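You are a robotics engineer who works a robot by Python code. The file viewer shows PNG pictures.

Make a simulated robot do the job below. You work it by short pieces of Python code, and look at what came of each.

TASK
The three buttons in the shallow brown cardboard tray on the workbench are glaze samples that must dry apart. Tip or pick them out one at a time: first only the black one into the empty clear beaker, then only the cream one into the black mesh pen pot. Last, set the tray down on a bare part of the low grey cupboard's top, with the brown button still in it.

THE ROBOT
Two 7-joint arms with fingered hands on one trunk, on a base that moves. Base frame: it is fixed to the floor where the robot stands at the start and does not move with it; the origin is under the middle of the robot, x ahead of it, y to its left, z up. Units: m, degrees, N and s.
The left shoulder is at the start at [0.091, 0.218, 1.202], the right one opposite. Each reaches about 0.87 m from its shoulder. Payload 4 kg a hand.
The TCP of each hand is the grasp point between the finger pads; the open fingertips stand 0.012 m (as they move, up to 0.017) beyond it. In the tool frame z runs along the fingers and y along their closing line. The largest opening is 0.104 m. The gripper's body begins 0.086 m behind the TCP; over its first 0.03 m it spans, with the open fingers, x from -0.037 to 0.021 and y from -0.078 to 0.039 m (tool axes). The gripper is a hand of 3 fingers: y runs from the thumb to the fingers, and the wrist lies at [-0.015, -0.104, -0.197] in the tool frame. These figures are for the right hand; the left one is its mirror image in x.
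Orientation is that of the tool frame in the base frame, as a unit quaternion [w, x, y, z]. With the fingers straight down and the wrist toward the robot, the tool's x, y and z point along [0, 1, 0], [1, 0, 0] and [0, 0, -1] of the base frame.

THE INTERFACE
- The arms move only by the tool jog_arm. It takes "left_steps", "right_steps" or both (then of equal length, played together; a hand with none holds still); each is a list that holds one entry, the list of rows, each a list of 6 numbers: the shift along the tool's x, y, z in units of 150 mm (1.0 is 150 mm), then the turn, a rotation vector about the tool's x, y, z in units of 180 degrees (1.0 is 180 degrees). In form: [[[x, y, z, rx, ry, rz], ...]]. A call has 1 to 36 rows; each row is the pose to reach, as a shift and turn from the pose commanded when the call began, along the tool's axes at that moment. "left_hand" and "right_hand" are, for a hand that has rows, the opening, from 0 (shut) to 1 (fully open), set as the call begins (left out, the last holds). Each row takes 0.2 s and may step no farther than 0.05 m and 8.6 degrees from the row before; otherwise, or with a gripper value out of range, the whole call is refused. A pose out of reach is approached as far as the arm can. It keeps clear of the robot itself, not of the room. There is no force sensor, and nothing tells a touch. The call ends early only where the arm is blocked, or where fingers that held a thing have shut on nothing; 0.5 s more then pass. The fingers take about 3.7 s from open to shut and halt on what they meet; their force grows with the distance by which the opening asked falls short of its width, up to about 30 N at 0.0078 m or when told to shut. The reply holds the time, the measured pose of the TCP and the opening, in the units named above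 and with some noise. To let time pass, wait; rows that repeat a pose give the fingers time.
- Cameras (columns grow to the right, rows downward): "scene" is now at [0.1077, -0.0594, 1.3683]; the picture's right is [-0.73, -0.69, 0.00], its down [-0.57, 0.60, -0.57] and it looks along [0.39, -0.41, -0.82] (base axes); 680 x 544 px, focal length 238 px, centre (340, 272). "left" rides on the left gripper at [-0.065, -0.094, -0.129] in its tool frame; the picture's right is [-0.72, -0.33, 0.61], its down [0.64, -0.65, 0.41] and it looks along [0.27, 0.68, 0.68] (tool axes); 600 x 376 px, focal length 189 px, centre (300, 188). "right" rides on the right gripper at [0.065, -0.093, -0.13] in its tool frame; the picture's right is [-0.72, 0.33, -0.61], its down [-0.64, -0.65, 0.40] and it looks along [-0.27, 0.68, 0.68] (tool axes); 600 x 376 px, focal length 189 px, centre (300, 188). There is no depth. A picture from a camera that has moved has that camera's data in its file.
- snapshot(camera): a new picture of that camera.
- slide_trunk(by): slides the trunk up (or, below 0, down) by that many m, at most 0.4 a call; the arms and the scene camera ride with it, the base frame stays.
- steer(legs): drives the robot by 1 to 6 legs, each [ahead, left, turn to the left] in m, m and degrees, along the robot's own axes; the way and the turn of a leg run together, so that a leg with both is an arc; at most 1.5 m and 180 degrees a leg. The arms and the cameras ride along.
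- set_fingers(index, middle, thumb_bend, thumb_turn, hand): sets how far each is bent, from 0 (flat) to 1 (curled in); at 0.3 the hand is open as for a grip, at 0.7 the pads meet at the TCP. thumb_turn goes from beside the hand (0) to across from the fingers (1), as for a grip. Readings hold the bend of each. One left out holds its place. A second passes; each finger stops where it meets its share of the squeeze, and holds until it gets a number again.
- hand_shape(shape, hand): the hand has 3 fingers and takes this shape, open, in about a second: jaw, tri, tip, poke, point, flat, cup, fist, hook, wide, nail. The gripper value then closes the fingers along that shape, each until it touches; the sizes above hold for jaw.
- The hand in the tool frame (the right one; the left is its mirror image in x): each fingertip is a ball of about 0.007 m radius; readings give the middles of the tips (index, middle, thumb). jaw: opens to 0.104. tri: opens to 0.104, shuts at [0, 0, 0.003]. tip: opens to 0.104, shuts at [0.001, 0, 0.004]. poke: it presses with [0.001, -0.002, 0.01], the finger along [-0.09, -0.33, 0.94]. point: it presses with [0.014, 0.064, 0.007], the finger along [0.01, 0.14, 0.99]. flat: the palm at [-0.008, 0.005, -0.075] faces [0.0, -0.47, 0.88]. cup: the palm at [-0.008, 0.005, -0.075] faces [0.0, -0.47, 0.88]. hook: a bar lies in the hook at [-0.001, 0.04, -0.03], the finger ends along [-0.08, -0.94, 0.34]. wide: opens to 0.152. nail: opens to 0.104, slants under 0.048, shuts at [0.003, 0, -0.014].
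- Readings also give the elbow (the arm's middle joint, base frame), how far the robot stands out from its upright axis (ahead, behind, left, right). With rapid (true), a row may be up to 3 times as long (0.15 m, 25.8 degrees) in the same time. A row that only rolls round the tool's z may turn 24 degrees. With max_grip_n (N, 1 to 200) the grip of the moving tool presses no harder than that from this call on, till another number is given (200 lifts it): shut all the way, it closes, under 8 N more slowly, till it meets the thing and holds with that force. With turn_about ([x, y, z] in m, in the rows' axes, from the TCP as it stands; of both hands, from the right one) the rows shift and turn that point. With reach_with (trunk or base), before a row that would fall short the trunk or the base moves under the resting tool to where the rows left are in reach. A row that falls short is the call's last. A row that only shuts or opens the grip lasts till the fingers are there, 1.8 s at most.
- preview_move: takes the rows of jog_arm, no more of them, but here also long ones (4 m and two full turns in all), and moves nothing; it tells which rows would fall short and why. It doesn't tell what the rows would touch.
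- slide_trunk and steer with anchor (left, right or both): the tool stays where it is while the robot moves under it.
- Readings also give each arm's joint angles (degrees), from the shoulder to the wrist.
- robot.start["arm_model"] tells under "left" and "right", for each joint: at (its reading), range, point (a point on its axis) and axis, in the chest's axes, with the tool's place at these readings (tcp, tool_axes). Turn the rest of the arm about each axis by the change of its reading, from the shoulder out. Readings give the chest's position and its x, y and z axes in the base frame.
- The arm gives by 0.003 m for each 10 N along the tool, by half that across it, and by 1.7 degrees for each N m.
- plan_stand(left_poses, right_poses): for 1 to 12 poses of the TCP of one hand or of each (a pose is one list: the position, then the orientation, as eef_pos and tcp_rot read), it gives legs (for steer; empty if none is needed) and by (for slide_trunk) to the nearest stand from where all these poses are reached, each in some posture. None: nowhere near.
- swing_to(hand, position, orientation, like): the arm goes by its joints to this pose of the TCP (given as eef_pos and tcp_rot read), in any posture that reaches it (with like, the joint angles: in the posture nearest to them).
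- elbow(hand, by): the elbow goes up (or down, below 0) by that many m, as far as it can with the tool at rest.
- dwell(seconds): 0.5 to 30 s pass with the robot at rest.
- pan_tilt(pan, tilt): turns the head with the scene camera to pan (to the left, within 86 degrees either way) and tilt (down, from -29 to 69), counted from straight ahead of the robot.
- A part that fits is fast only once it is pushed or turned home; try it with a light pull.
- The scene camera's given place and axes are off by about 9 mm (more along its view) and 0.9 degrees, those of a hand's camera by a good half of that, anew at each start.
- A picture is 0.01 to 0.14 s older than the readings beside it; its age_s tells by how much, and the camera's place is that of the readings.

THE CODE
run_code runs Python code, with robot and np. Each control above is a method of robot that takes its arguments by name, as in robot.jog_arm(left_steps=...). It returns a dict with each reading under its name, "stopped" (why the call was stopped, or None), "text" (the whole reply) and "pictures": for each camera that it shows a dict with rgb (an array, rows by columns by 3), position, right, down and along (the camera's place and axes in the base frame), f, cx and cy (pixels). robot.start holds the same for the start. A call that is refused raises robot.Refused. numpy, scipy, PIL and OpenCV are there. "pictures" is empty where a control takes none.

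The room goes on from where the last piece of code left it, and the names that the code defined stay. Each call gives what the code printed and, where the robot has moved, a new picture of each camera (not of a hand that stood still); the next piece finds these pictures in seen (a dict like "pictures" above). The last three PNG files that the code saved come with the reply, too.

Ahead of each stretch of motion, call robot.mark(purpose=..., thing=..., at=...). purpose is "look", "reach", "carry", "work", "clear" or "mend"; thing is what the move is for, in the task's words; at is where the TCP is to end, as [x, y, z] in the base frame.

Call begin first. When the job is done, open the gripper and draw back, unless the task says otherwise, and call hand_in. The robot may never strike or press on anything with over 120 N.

Request:
begin()

```text
The code runs in /workdir/runs/start0.
t: 0.0
left_eef_pos: [0.5954, 0.0129, 1.2893]
left_tcp_rot: [-0.001, 0.707, 0.707, 0.0]
left_opening: 0.1035
left_shape: jaw
left_bend: [0.3, 0.3, 0.3, 0.97]
left_fingertips: [[-0.0061, 0.0576, 0.0026], [0.0112, 0.059, 0.0048], [-0.0005, -0.059, 0.0016]]
left_joint angles: [97.0, 31.0, -35.3, 80.7, 56.6, -113.5, 53.8]
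left_elbow: [0.3991, 0.2574, 1.2797]
right_eef_pos: [0.4635, -0.3377, 1.2452]
right_tcp_rot: [-0.001, 0.707, 0.707, 0.0]
right_opening: 0.1037
right_shape: jaw
right_bend: [0.3, 0.3, 0.3, 0.97]
right_fingertips: [[0.0048, 0.0582, 0.0027], [-0.0107, 0.0592, 0.0043], [-0.0008, -0.0589, 0.0025]]
right_joint angles: [54.5, 99.1, -12.2, 115.2, 96.9, -90.8, 38.3]
right_elbow: [0.1458, -0.5244, 1.2742]
trunk travel left (down, up): [-0.595, 0.345]
robot x, y, heading: [0.001, -0.0009, -0.1]
stands out: [0.674, 0.305, 0.332, 0.599]
chest position: [0.0027, -0.0023, 1.1793]
chest axes: [[1.0, 0.0, -0.0025], [0.0, 1.0, 0.0016], [0.0025, -0.0016, 1.0]]
head pan, tilt: [-46.5, 55.4]
at 0 s; pictures: scene, right, left
```

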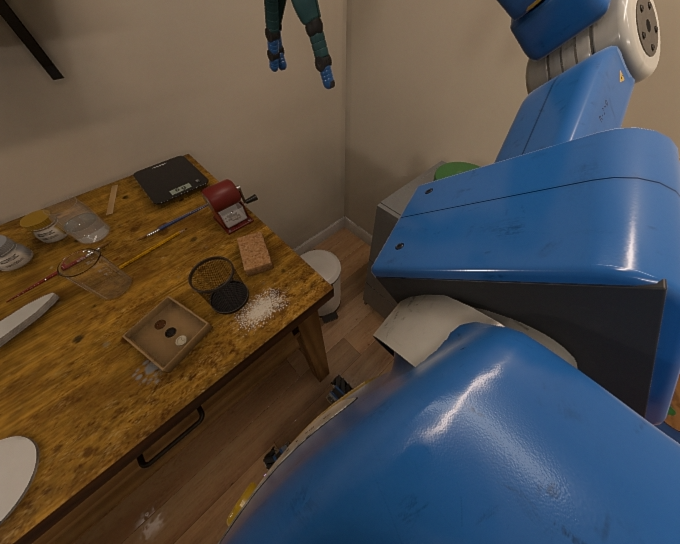

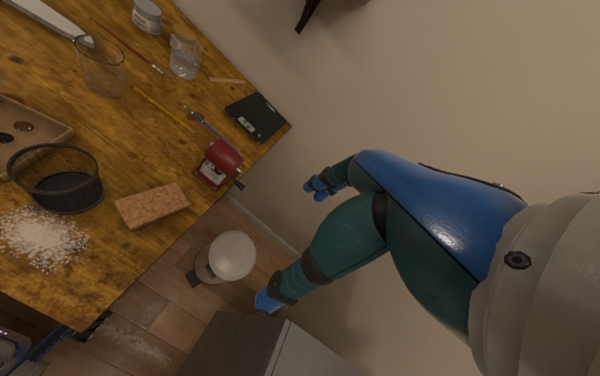

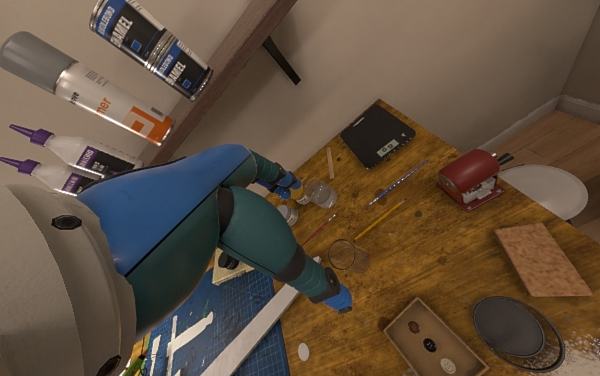

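```python
import json
from PIL import Image
print(robot.start.keys())
for k,v in robot.start['pictures'].items():
    print(k,{a:b for a,b in v.items() if a!='rgb'})
print(robot.start['arm_model'])
print([m for m in dir(robot) if not m.startswith('_')])
def crop(p,box,s=4,name='c.png'):
    im=Image.fromarray(np.asarray(p['rgb']).astype(np.uint8)).crop(box)
    im=im.resize((im.width*s,im.height*s),Image.BICUBIC); im.save(name)
P0=robot.start['pictures']
crop(P0['scene'],(0,140,350,420),4,'a.png')
crop(P0['left'],(300,150,600,376),4,'b.png')
crop(P0['right'],(0,0,300,300),4,'c.png')
```

```text
dict_keys(['stopped', 'text', 't', 'left_eef_pos', 'left_tcp_rot', 'left_opening', 'left_shape', 'left_bend', 'left_fingertips', 'left_joint angles', 'left_elbow', 'right_eef_pos', 'right_tcp_rot', 'right_opening', 'right_shape', 'right_bend', 'right_fingertips', 'right_joint angles', 'right_elbow', 'trunk travel left (down, up)', 'robot x, y, heading', 'stands out', 'chest position', 'chest axes', 'head pan, tilt', 'pictures', 'arm_model'])
scene {'position': array([ 0.1077, -0.0594,  1.3683]), 'right': array([-7.253e-01, -6.884e-01,  7.000e-04]), 'down': array([-0.5679,  0.5978, -0.5658]), 'along': array([ 0.3891, -0.4108, -0.8245]), 'f': 237.6, 'cx': 340.0, 'cy': 272.0, 'age_s': 0.045}
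right {'position': array([ 0.3706, -0.2742,  1.3756]), 'right': array([ 0.326 , -0.7214,  0.611 ]), 'down': array([-0.6541, -0.6387, -0.4052]), 'along': array([ 0.6826, -0.2675, -0.6802]), 'f': 188.6, 'cx': 300.0, 'cy': 188.0, 'age_s': 0.05}
left {'position': array([ 0.5054, -0.0538,  1.4188]), 'right': array([-0.3269, -0.7195, -0.6128]), 'down': array([-0.6532,  0.6406, -0.4038]), 'along': array([ 0.6831,  0.2682, -0.6793]), 'f': 188.6, 'cx': 300.0, 'cy': 188.0, 'age_s': 0.048}
{'left': {'at': [97.01, 31.03, -35.33, 80.74, 56.6, -113.49, 53.77], 'range': [[-66.0, 170.0], [-23.0, 147.0], [-147.0, 147.0], [2.0, 144.0], [-164.0, 164.0], [-115.0, 115.0], [-172.0, 172.0]], 'point': [[0.0671, 0.1569, 0.0008], [0.0876, 0.22, 0.0229], [0.1801, 0.2387, 0.0408], [0.3969, 0.2587, 0.1012], [0.4448, 0.1926, 0.1699], [0.4863, 0.0319, 0.3106], [0.5195, 0.0318, 0.2668]], 'axis': [[0.0007, -0.9558, -0.294], [-0.1244, -0.2918, 0.9484], [-0.9632, -0.1938, -0.186], [0.2662, -0.5953, -0.7581], [-0.1907, 0.7384, -0.6468], [-0.6423, -0.5922, -0.4867], [-0.6049, 0.0016, 0.7963]], 'slides': [False, False, False, False, False, False, False], 'tcp': [0.5915, 0.0164, 0.1138], 'tool_axes': [[-0.0001, 1.0, -0.0021], [1.0, 0.0001, 0.0038], [0.0038, -0.0021, -1.0]]}, 'right': {'at': [54.54, 99.14, -12.15, 115.21, 96.87, -90.79, 38.26], 'range': [[-66.0, 170.0], [-23.0, 147.0], [-147.0, 147.0], [2.0, 144.0], [-164.0, 164.0], [-115.0, 115.0], [-172.0, 172.0]], 'point': [[0.0671, -0.1531, 0.0013], [0.0839, -0.2205, 0.0097], [0.0948, -0.3136, 0.0305], [0.1423, -0.524, 0.0982], [0.218, -0.4839, 0.1619], [0.3522, -0.3489, 0.2674], [0.3855, -0.349, 0.2236]], 'axis': [[-0.0007, -0.9549, 0.297], [-0.5782, -0.2419, -0.7792], [0.1136, -0.9696, 0.2168], [-0.6682, 0.087, 0.7389], [0.6169, 0.62, 0.4848], [0.493, -0.7846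, 0.3761], [0.605, -0.0016, -0.7963]], 'slides': [False, False, False, False, False, False, False], 'tcp': [0.4574, -0.3342, 0.0706], 'tool_axes': [[0.0002, 1.0, -0.0019], [1.0, -0.0002, 0.0039], [0.0039, -0.0019, -1.0]]}}
['Refused', 'start']
at 0 s; pictures: a.png, b.png, c.png
```

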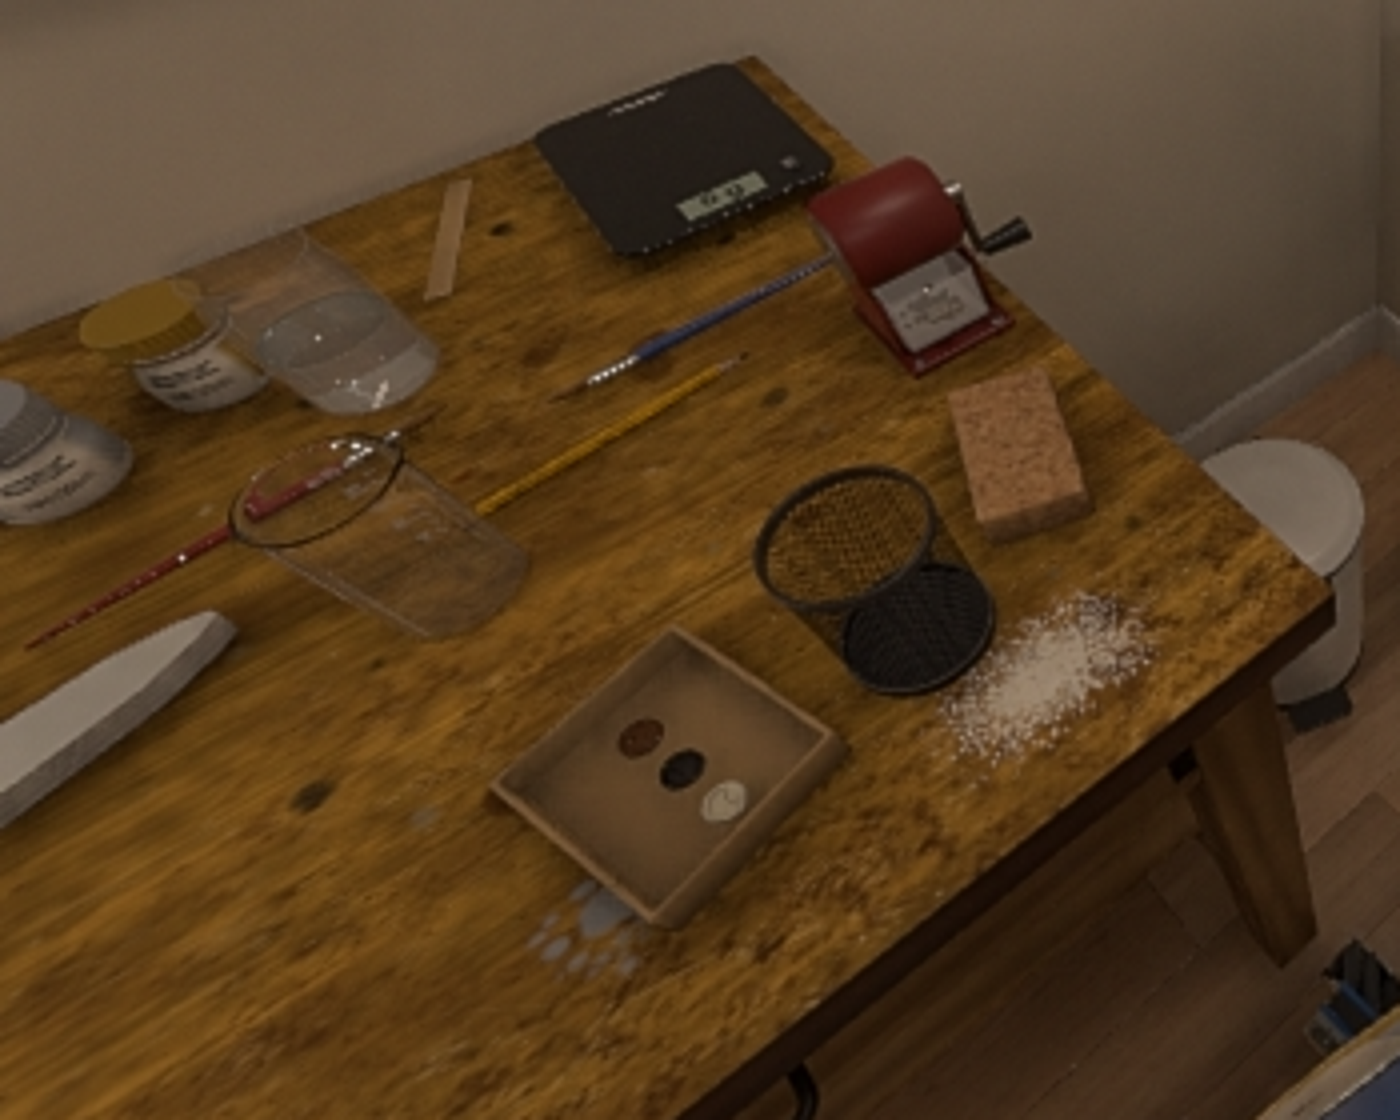

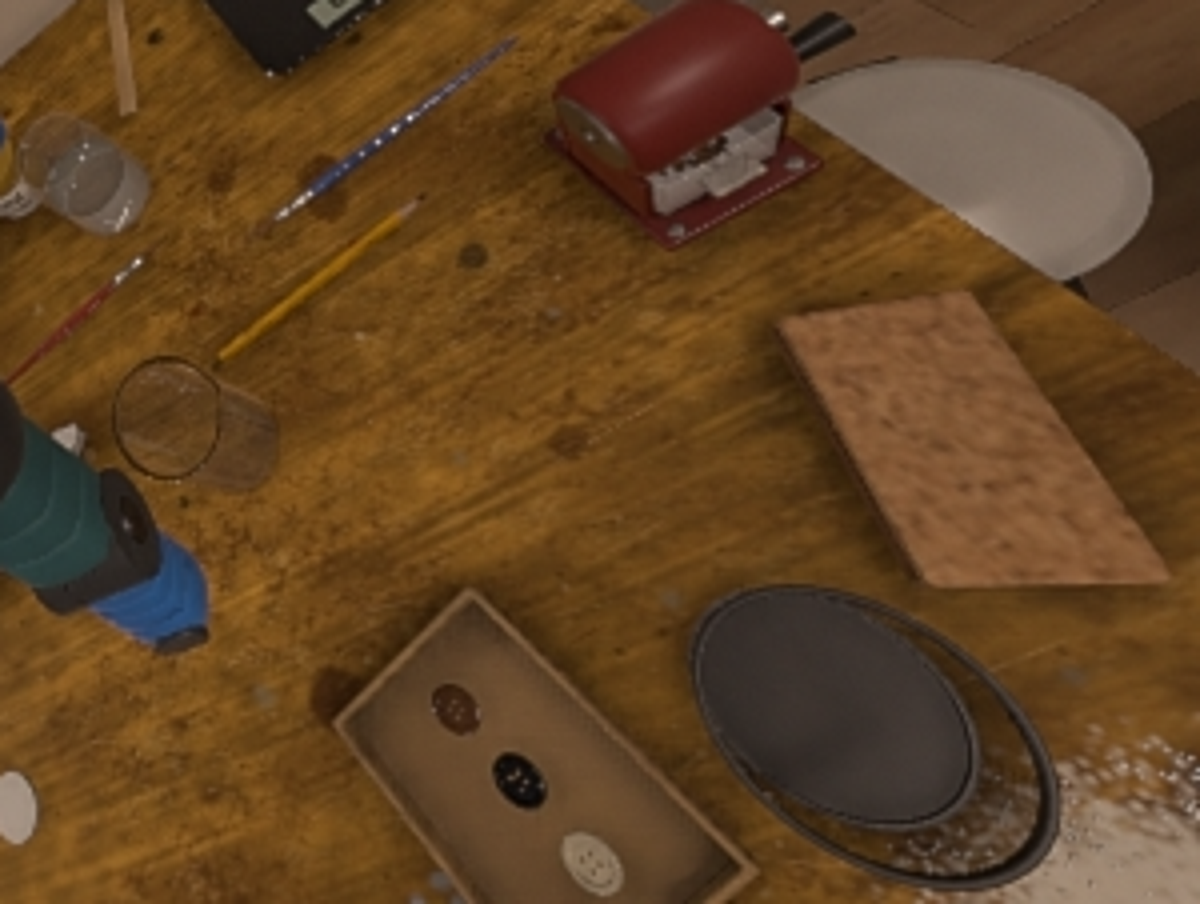

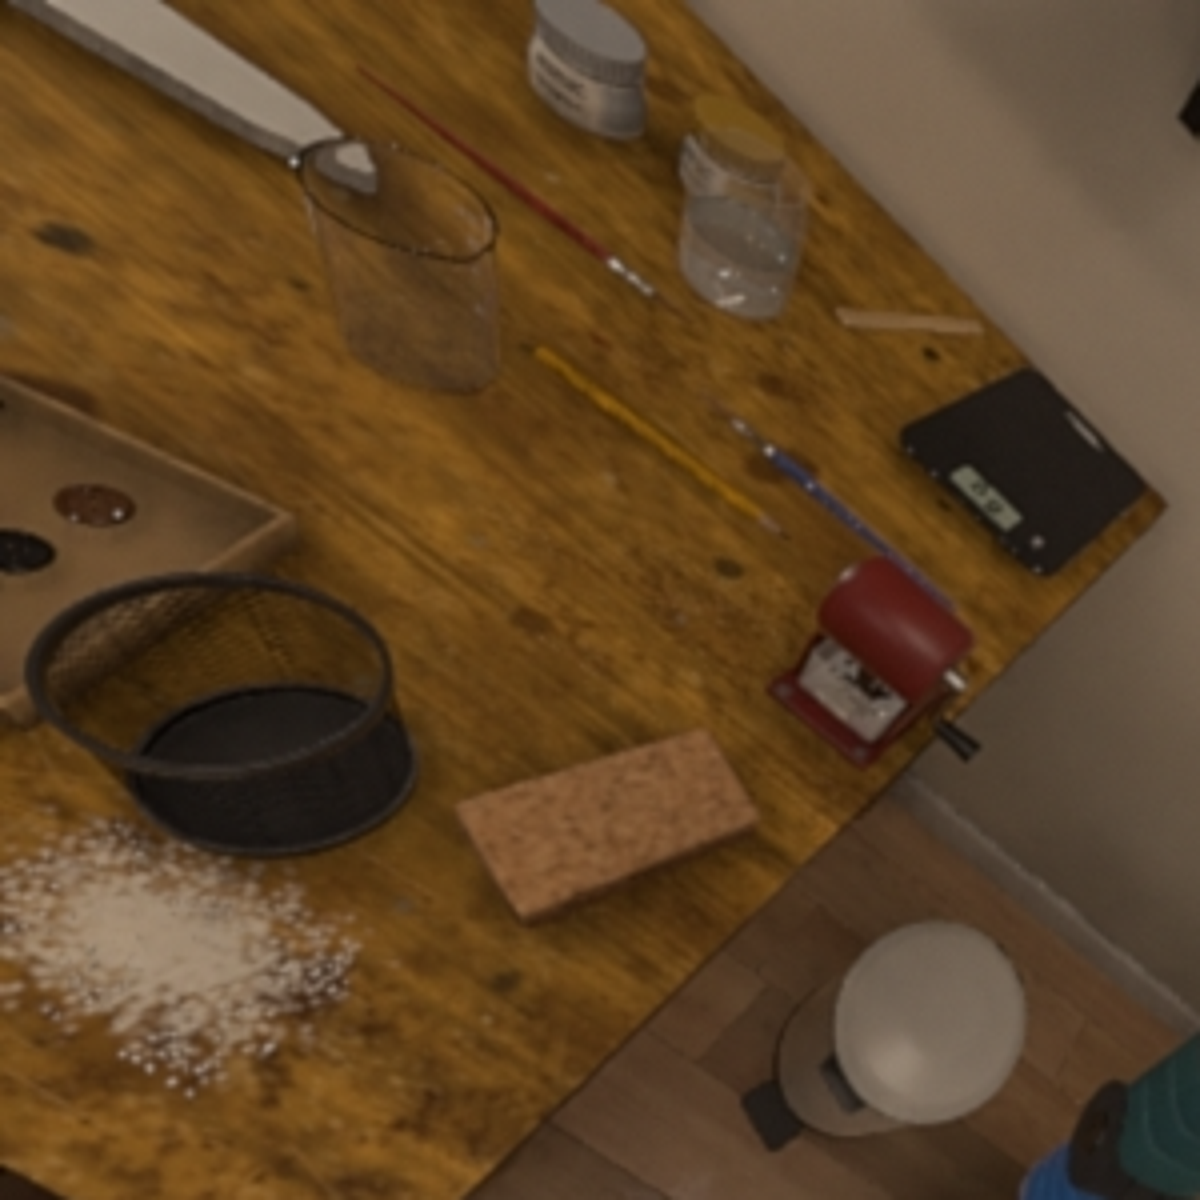

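```python
def ray(p,uv):
    d=np.array(p['along'])+np.array(p['right'])*(uv[0]-p['cx'])/p['f']+np.array(p['down'])*(uv[1]-p['cy'])/p['f']
    return np.array(p['position']),d/np.linalg.norm(d)
def tri(obs):
    A=np.zeros((3,3));b=np.zeros(3)
    for p,uv in obs:
        o,d=ray(p,uv);M=np.eye(3)-np.outer(d,d);A+=M;b+=M@o
    X=np.linalg.solve(A,b)
    return X,[np.round(np.linalg.norm(np.cross(X-ray(p,uv)[0],ray(p,uv)[1])),4) for p,uv in obs]
def onz(p,uv,z):
    o,d=ray(p,uv);return o+d*(z-o[2])/d[2]
def proj(p,X):
    v=np.array(X)-p['position'];z=v@p['along']
    return np.array([p['cx']+p['f']*(v@p['right'])/z,p['cy']+p['f']*(v@p['down'])/z])
S=lambda x,y:(P0['scene'],(x/4,140+y/4))
L=lambda x,y:(P0['left'],(300+x/4,150+y/4))
R=lambda x,y:(P0['right'],(x/4,y/4))
np.set_printoptions(precision=4,suppress=True)
pts={'brown':[S(641,737),L(456,709),R(94,505)],
'black':[S(683,769),L(519,780),R(16,551)],
'cream':[S(724,801),L(591,863)],
'trayfarR':[S(673,628),L(470,591),R(292,517)],
'trayfarL':[S(491,789),L(335,722)],
'traynearR':[S(838,735),L(756,872)],
'knot':[S(775,397),L(472,255),R(729,568)],
'penciltip':[S(745,356),L(422,198),R(786,536)],
'pencilend':[S(478,512),L(220,358),R(538,352)],
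'stick':[S(437,297),L(128,112),R(839,317)],
'beakertop':[S(317,490),L(167,417),R(397,200)],
'beakerbot':[S(462,585),L(232,440),R(422,340)],
'pottop':[S(846,538),L(875,738),R(209,674)],
'potbot':[S(918,627),L(835,708),R(270,768)],
'spongeFL':[S(949,395),L(778,322),R(703,730)],
'corner':[S(752,56),R(1166,505),(P0['left'],(380,99))],
}
for k,v in pts.items(): print(k,*tri(v))
```

```text
brown [0.5089 0.0609 0.8974] [np.float64(0.0017), np.float64(0.0043), np.float64(0.0035)]
black [0.4772 0.0537 0.8965] [np.float64(0.0014), np.float64(0.0047), np.float64(0.0039)]
cream [0.4425 0.047  0.9039] [np.float64(0.0022), np.float64(0.0022)]
trayfarR [0.5473 0.0182 0.9107] [np.float64(0.0015), np.float64(0.0046), np.float64(0.004)]
trayfarL [0.5233 0.119  0.9139] [np.float64(0.001), np.float64(0.001)]
traynearR [ 0.4251 -0.0095  0.9152] [np.float64(0.0033), np.float64(0.0033)]
knot [ 0.6912 -0.102   0.8904] [np.float64(0.002), np.float64(0.0038), np.float64(0.0019)]
penciltip [ 0.7392 -0.1056  0.8929] [np.float64(0.0022), np.float64(0.0045), np.float64(0.0026)]
pencilend [0.7293 0.0687 0.8931] [np.float64(0.0023), np.float64(0.0044), np.float64(0.0031)]
stick [0.9678 0.0214 0.8875] [np.float64(0.0023), np.float64(0.0031), np.float64(0.0009)]
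beakertop [0.6783 0.0935 0.9869] [np.float64(0.0021), np.float64(0.0034), np.float64(0.0029)]
beakerbot [0.6788 0.0924 0.8957] [np.float64(0.0009), np.float64(0.0041), np.float64(0.0034)]
pottop [ 0.4559 -0.0735  0.9931] [np.float64(0.0014), np.float64(0.0029), np.float64(0.0024)]
potbot [ 0.4571 -0.0736  0.9043] [np.float64(0.001), np.float64(0.0027), np.float64(0.0019)]
spongeFL [ 0.5778 -0.1757  0.9184] [np.float64(0.0025), np.float64(0.0044), np.float64(0.002)]
corner [ 1.1129 -0.2957  0.888 ] [np.float64(0.0012), np.float64(0.0031), np.float64(0.002)]
at 0 s; pictures: none, as the robot has not moved
```

```python
crop(P0['scene'],(290,130,520,360),5,'a.png')
crop(P0['right'],(150,220,400,376),5,'b.png')
crop(P0['left'],(0,0,400,376),3,'c.png')
print(tri([(P0['scene'],(378,205)),(P0['right'],(287,319))]))
for uv in [(333,290),(0,620),(150,440),(190,154),(0,224)]:
    print(uv,onz(P0['scene'],uv,0.89))
```

```text
(array([ 0.492 , -0.6685,  0.7794]), [np.float64(0.0015), np.float64(0.0015)])
(333, 290) [ 0.3103 -0.2498  0.89  ]
(0, 620) [0.2798 0.3598 0.89  ]
(150, 440) [0.3293 0.1602 0.89  ]
(190, 154) [ 1.1005 -0.2995  0.89  ]
(0, 224) [1.1445 0.2456 0.89  ]
at 0 s; pictures: a.png, b.png, c.png
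```

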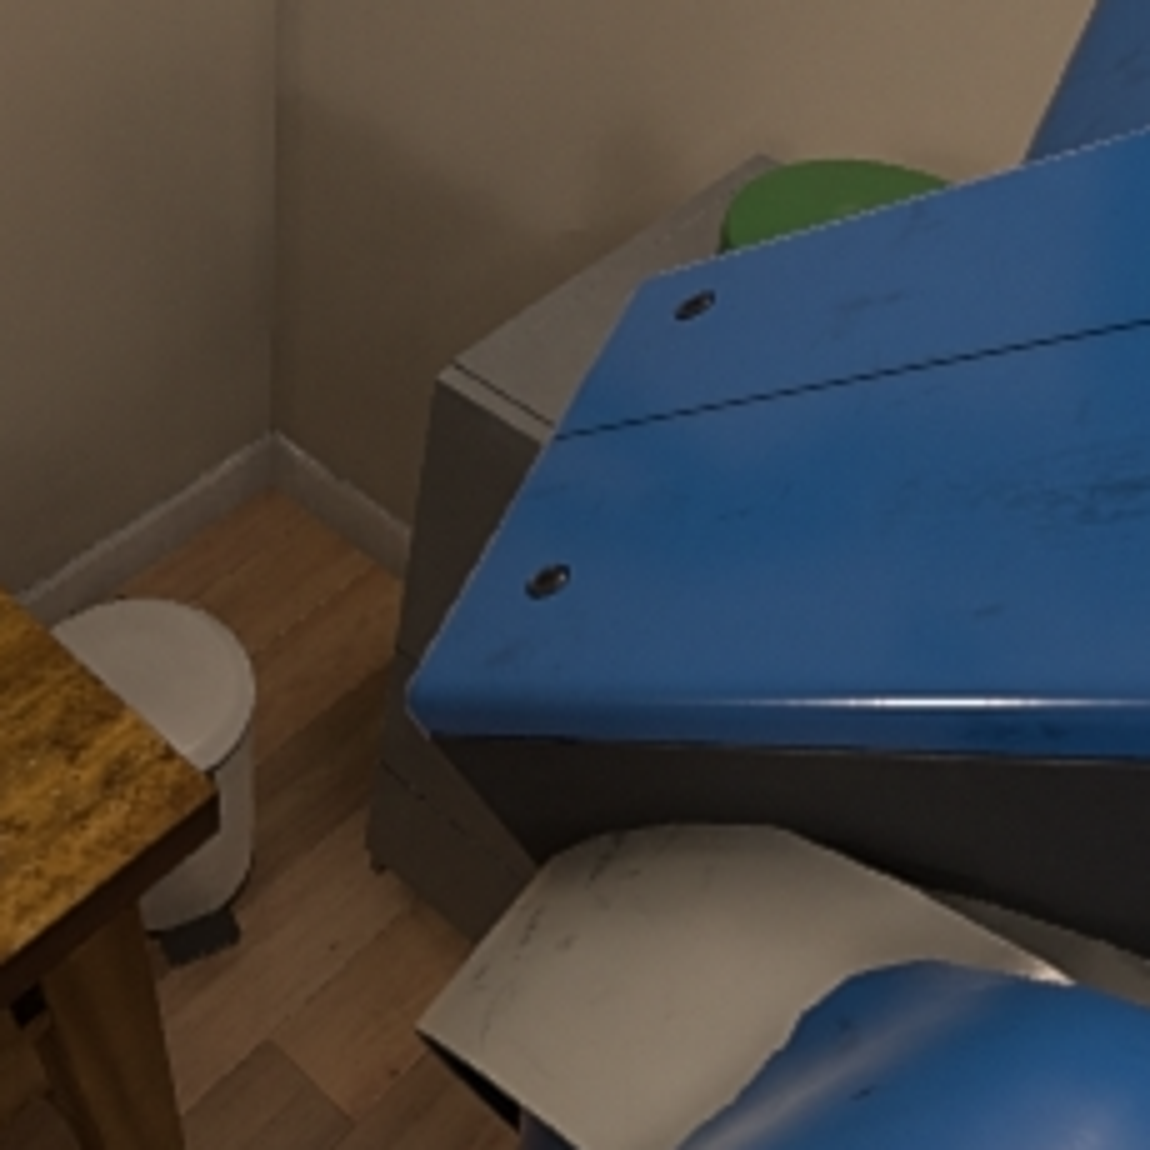

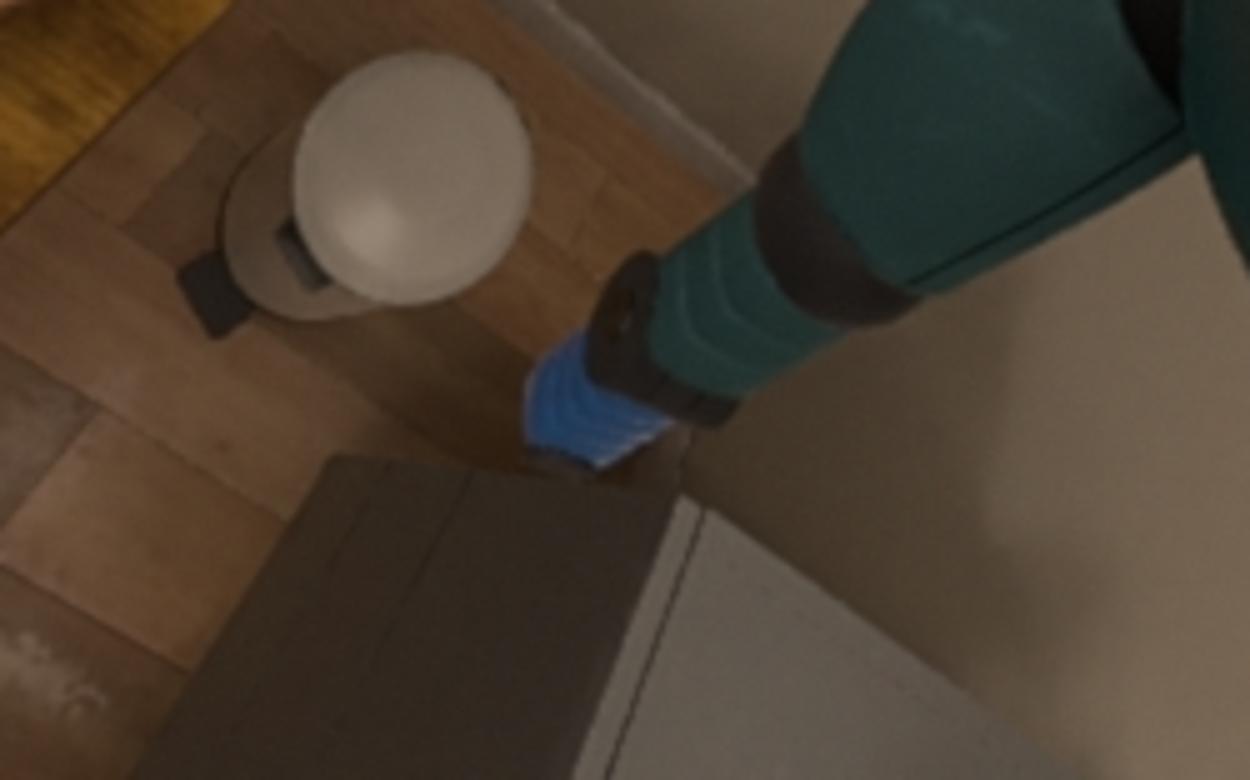

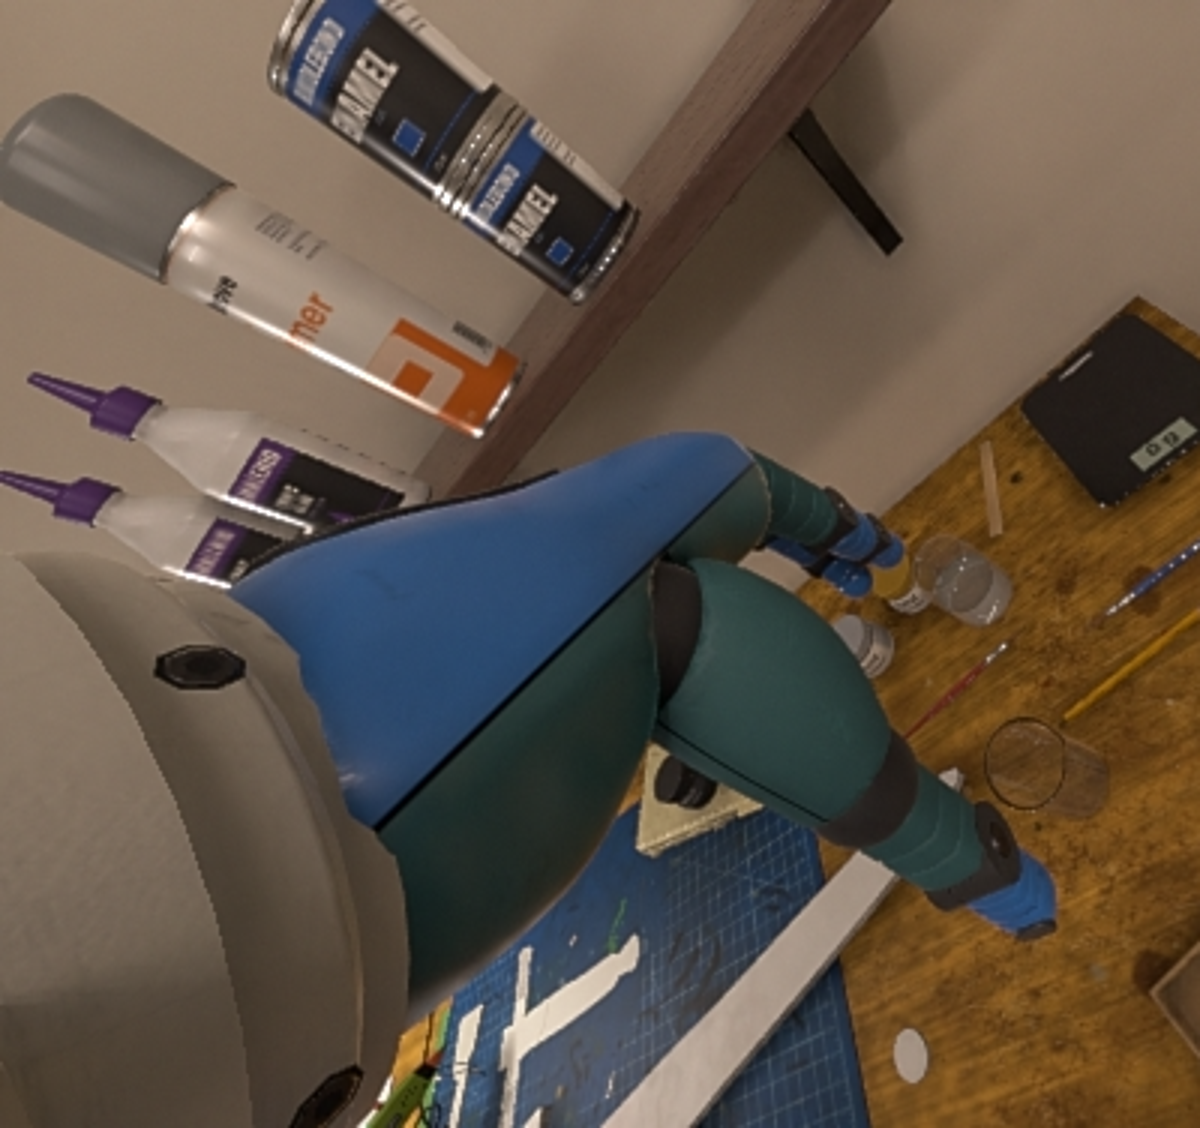

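```python
robot.mark(purpose='look',thing='buttons in the cardboard tray',at=list(robot.start['left_eef_pos']))
r=robot.pan_tilt(pan=5,tilt=52)
print(r['text'])
P1=r['pictures']
print({a:b for a,b in P1['scene'].items() if a!='rgb'})
c=proj(P1['scene'],[0.52,0.03,0.9]);print(c)
x0,y0=int(c[0])-90,int(c[1])-90
print(x0,y0)
crop(P1['scene'],(x0,y0,x0+180,y0+160),7,'a.png')
```

```text
t: 1.6
left_eef_pos: [0.5953, 0.0129, 1.2894]
left_tcp_rot: [-0.001, 0.707, 0.707, 0.0]
left_opening: 0.1035
left_shape: jaw
left_bend: [0.3, 0.3, 0.3, 0.97]
left_fingertips: [[-0.0061, 0.0576, 0.0026], [0.0112, 0.059, 0.0048], [-0.0005, -0.059, 0.0016]]
left_joint angles: [97.1, 31.0, -35.4, 80.7, 56.6, -113.5, 53.7]
left_elbow: [0.3984, 0.2556, 1.2814]
right_eef_pos: [0.4634, -0.3375, 1.245]
right_tcp_rot: [-0.001, 0.707, 0.707, 0.0]
right_opening: 0.1037
right_shape: jaw
right_bend: [0.3, 0.3, 0.3, 0.97]
right_fingertips: [[0.0048, 0.0582, 0.0027], [-0.0107, 0.0592, 0.0043], [-0.0008, -0.0589, 0.0025]]
right_joint angles: [54.5, 99.1, -12.1, 115.2, 96.9, -90.8, 38.3]
right_elbow: [0.1458, -0.5244, 1.2742]
trunk travel left (down, up): [-0.595, 0.345]
robot x, y, heading: [0.001, -0.0009, -0.1]
stands out: [0.674, 0.305, 0.332, 0.599]
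chest position: [0.0027, -0.0022, 1.1793]
chest axes: [[1.0, 0.0, -0.0025], [0.0, 1.0, 0.0016], [0.0025, -0.0016, 1.0]]
head pan, tilt: [5.0, 51.9]
Traceback (most recent call last):
  File "code4", line 6, in <module>
    print({a:b for a,b in P1['scene'].items() if a!='rgb'})
                          ~~^^^^^^^^^
KeyError: 'scene'
at 2 s; pictures: scene
```

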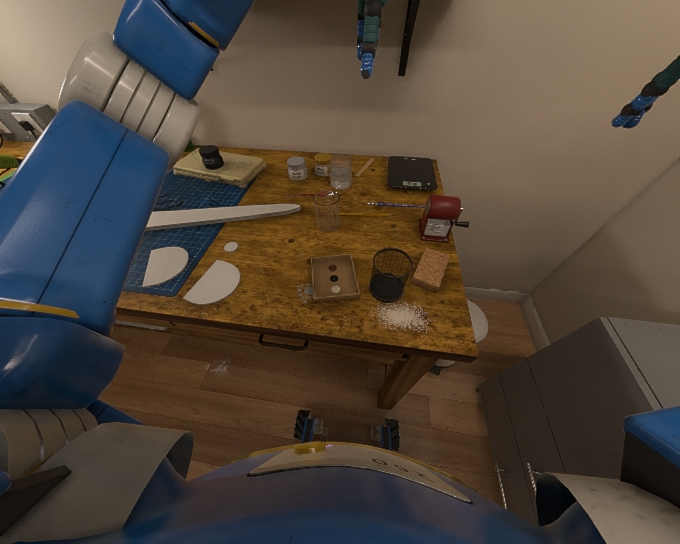

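```python
def snap(cam,n=4):
    ps=[robot.snapshot(camera=cam) for i in range(n)]
    global last
    last=ps[-1]
    p=dict(ps[-1]['pictures'][cam])
    p['rgb']=np.mean([np.asarray(q['pictures'][cam]['rgb'],float) for q in ps],0)
    for k in ['position','right','down','along']:
        p[k]=np.mean([q['pictures'][cam][k] for q in ps],0)
    return p
S1=snap('scene');print(last['text'])
L1=snap('left');R1=snap('right')
print({a:b for a,b in S1.items() if a!='rgb'})
def crop(p,box,s=4,name='c.png',gain=1.5):
    im=Image.fromarray(np.clip(np.asarray(p['rgb'],float)*gain,0,255).astype(np.uint8)).crop(box)
    im=im.resize((im.width*s,im.height*s),Image.BICUBIC); im.save(name)
crop(S1,(290,180,430,320),9,'a.png')
crop(L1,(370,286,510,376),9,'b.png')
```

```text
taken
{'position': array([0.1361, 0.0052, 1.3732]), 'right': array([ 0.088 , -0.9961, -0.0018]), 'down': array([-0.7857, -0.0683, -0.6149]), 'along': array([ 0.6124,  0.0555, -0.7886]), 'f': 237.6, 'cx': 340.0, 'cy': 272.0, 'age_s': 0.046}
at 2 s; pictures: a.png, b.png
```

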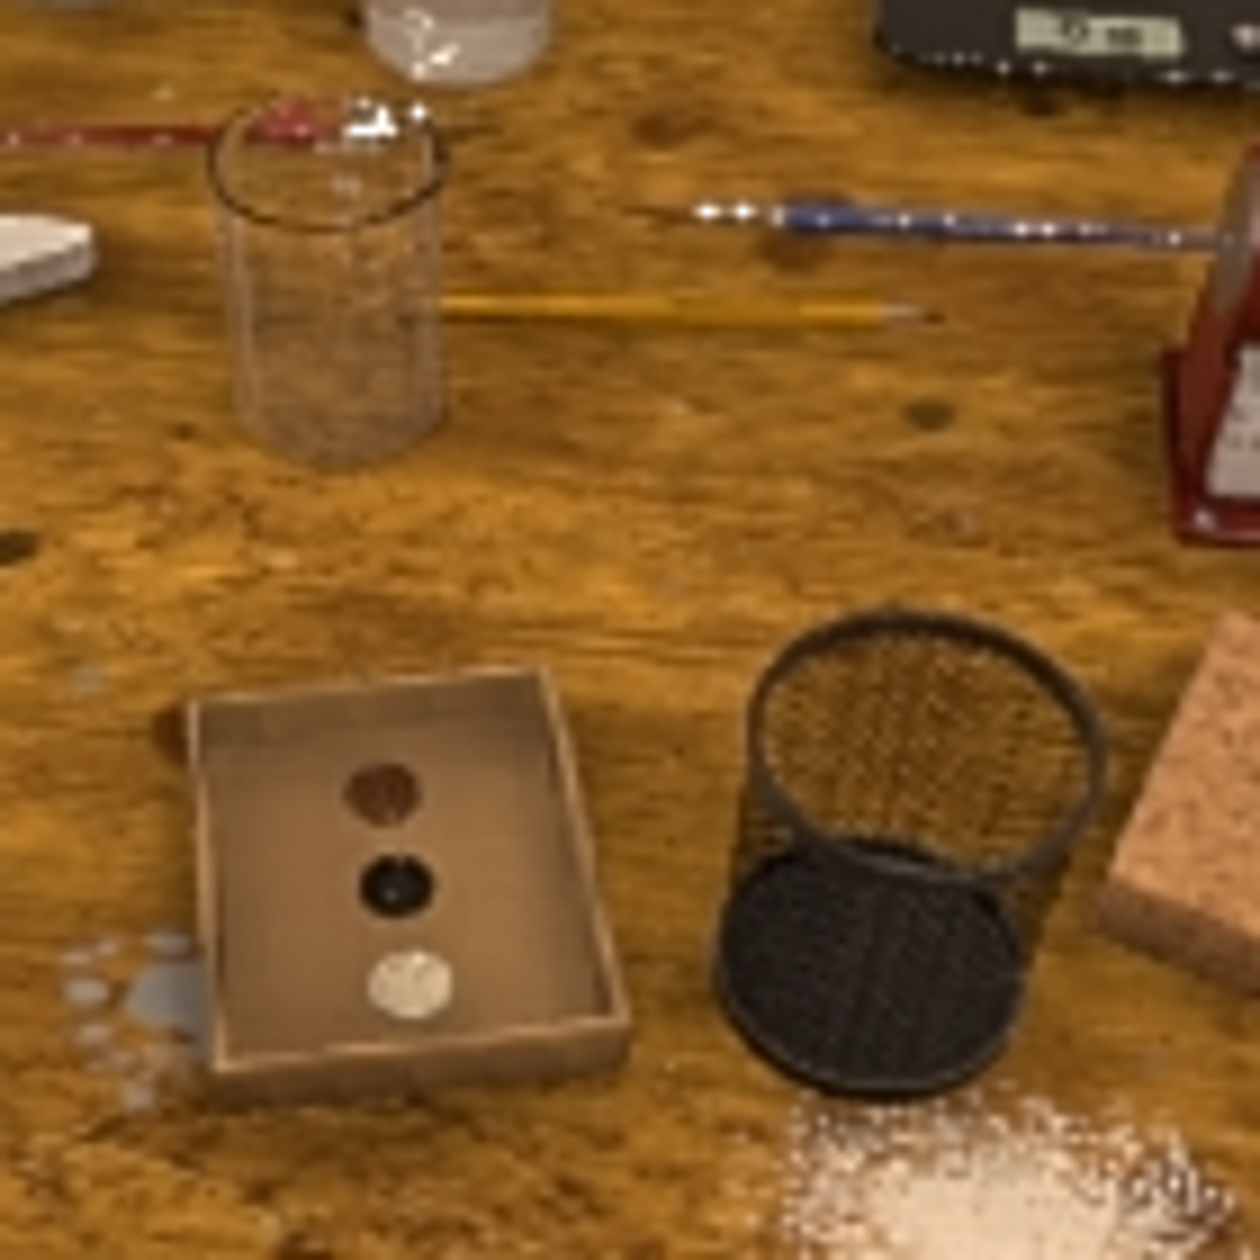

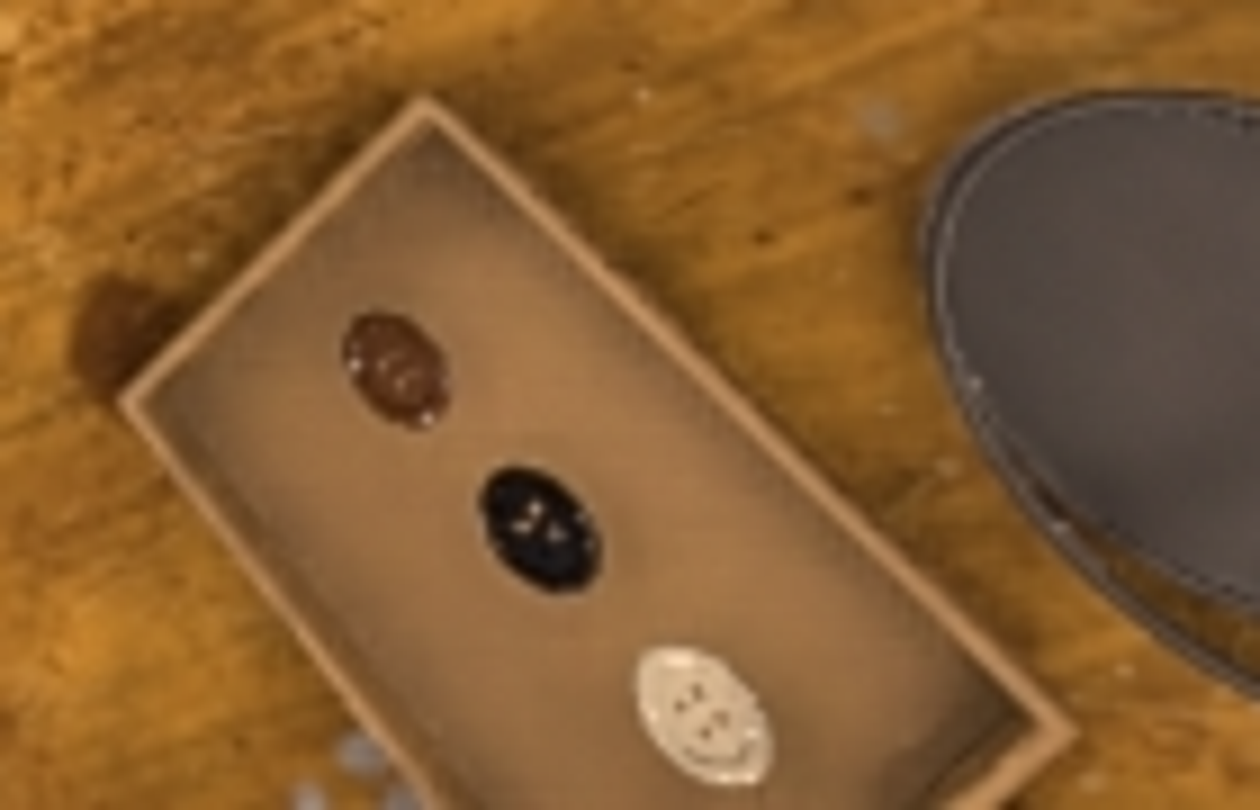

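```python
from scipy.spatial.transform import Rotation as Rot, Slerp
from scipy.interpolate import CubicSpline, PchipInterpolator
def q2R(q): return Rot.from_quat([q[1],q[2],q[3],q[0]])
def R2q(R):
    q=R.as_quat();return [q[3],q[0],q[1],q[2]]
def down(th):
    t=np.radians(th);return Rot.from_matrix(np.array([[-np.sin(t),np.cos(t),0],[np.cos(t),np.sin(t),0],[0,0,-1]]).T)
st=r
cmd={h:(np.array(st[h+'_eef_pos']),down(0)) for h in ['left','right']}
def rows_from(h,poses,start=None):
    p0,R0=start or cmd[h]
    return [list(map(float,np.r_[R0.inv().apply(np.array(p)-p0)/0.15,(R0.inv()*Rr).as_rotvec()/np.pi])) for p,Rr in poses]
def path(h,wps,step=0.035,astep=6.5,start=None,nmin=2,blend=True):
    # smooth path through waypoints with eased ends
    p0,R0=start or cmd[h]
    ps=np.array([p0]+[w[0] for w in wps],float);Rs=Rot.concatenate([R0]+[w[1] for w in wps])
    d=np.maximum(np.linalg.norm(np.diff(ps,axis=0),axis=1)/step,np.degrees((Rs[:-1].inv()*Rs[1:]).magnitude())/astep)+1e-6
    s=np.r_[0,np.cumsum(d)]
    f=PchipInterpolator(s,ps);sl=Slerp(s,Rs)
    n=max(nmin,int(np.ceil(s[-1]))+2)
    w=np.ones(n)
    if n>=5: w[0]=w[-1]=0.35;w[1]=w[-2]=0.75
    t=np.clip(np.cumsum(w)/w.sum()*s[-1],0,s[-1])
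    return [(f(x),sl(x)) for x in t]
def show(r,h):
    print('t',r['t'],'stopped',r['stopped'])
    for k in ['eef_pos','tcp_rot','opening','shape','bend','fingertips','joint angles','elbow']: print(' ',k,r[h+'_'+k])
    print('  cmd',cmd[h][0],'err',np.array(r[h+'_eef_pos'])-cmd[h][0],'ang',np.degrees((q2R(r[h+'_tcp_rot'])*cmd[h][1].inv()).as_rotvec()),'chest',r['chest position'])
def go(h,poses,hand=None,quiet=False,**kw):
    global st
    a={h+'_steps':[rows_from(h,poses)]}
    if hand is not None: a[h+'_hand']=hand
    st=robot.jog_arm(**a,**kw)
    cmd[h]=(np.array(poses[-1][0],float),poses[-1][1])
    if not quiet or st['stopped']: show(st,h)
    return st
for th in [-77,-60]:
    ps=[([0.477,0.054,1.03],down(th)),([0.477,0.054,0.89],down(th)),([0.477,0.054,1.04],down(th)),([0.678,0.093,1.04],down(th+25)),([0.678,0.093,0.96],down(th+25)),([0.678,0.093,1.04],down(th+25)),([0.445,0.046,1.0],down(th)),([0.445,0.046,0.89],down(th)),([0.445,0.046,1.04],down(th)),([0.456,-0.073,1.04],down(th)),([0.456,-0.073,0.96],down(th))]
    print(robot.preview_move(left_steps=[rows_from('left',ps)])['text'])
```

```text
every row is in reach
left fingertips at the last pose, as now bent (base frame): [[0.464, -0.13, 0.958], [0.481, -0.127, 0.957], [0.444, -0.015, 0.959]]
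every row is in reach
left fingertips at the last pose, as now bent (base frame): [[0.481, -0.125, 0.958], [0.496, -0.118, 0.957], [0.428, -0.021, 0.959]]
at 2 s; pictures: scene
```

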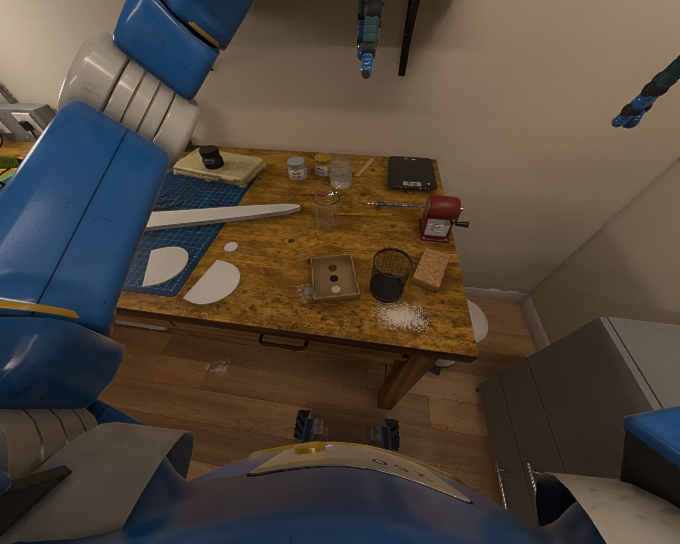

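```python
stL1=st
robot.mark(purpose='reach',thing='black button',at=[0.477,0.054,0.895])
r=robot.hand_shape(shape='nail',hand='left');show(r,'left')
TH=-70
go('left',path('left',[([0.485,0.052,1.08],down(TH+10)),([0.477,0.054,0.99],down(TH))]),hand=0.31)
L2=snap('left');S2=snap('scene');stL2=st
crop(L2,(200,76,600,376),3,'a.png')
crop(S2,(270,180,430,320),8,'b.png')
```

```text
t 2.5 stopped None
  eef_pos [0.5953, 0.013, 1.2894]
  tcp_rot [-0.001, 0.707, 0.707, 0.0]
  opening 0.1033
  shape nail
  bend [0.31, 0.9, 0.3, 0.97]
  fingertips [[-0.0007, 0.0582, 0.0029], [0.0084, -0.0041, -0.0426], [-0.0005, -0.059, 0.0016]]
  joint angles [97.1, 31.0, -35.4, 80.7, 56.6, -113.5, 53.7]
  elbow [0.3984, 0.2556, 1.2814]
  cmd [0.5953 0.0129 1.2894] err [0.     0.0001 0.    ] ang [0.081 0.081 0.   ] chest [0.0027, -0.0022, 1.1793]
t 6.5 stopped None
  eef_pos [0.4776, 0.0546, 0.9902]
  tcp_rot [-0.001, 0.985, 0.174, 0.0]
  opening 0.0326
  shape nail
  bend [0.69, 0.93, 0.5, 1.0]
  fingertips [[-0.002, 0.0228, -0.0139], [0.0094, -0.0041, -0.0469], [-0.0016, -0.0238, -0.0149]]
  joint angles [49.4, 50.6, -37.4, 119.6, 79.0, -74.6, -2.4]
  elbow [0.3112, 0.4243, 1.0794]
  cmd [0.477 0.054 0.99 ] err [0.0006 0.0006 0.0002] ang [0.1128 0.0199 0.0359] chest [0.0031, -0.0011, 1.1791]
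at 6 s; pictures: scene, left, a.png, b.png
```

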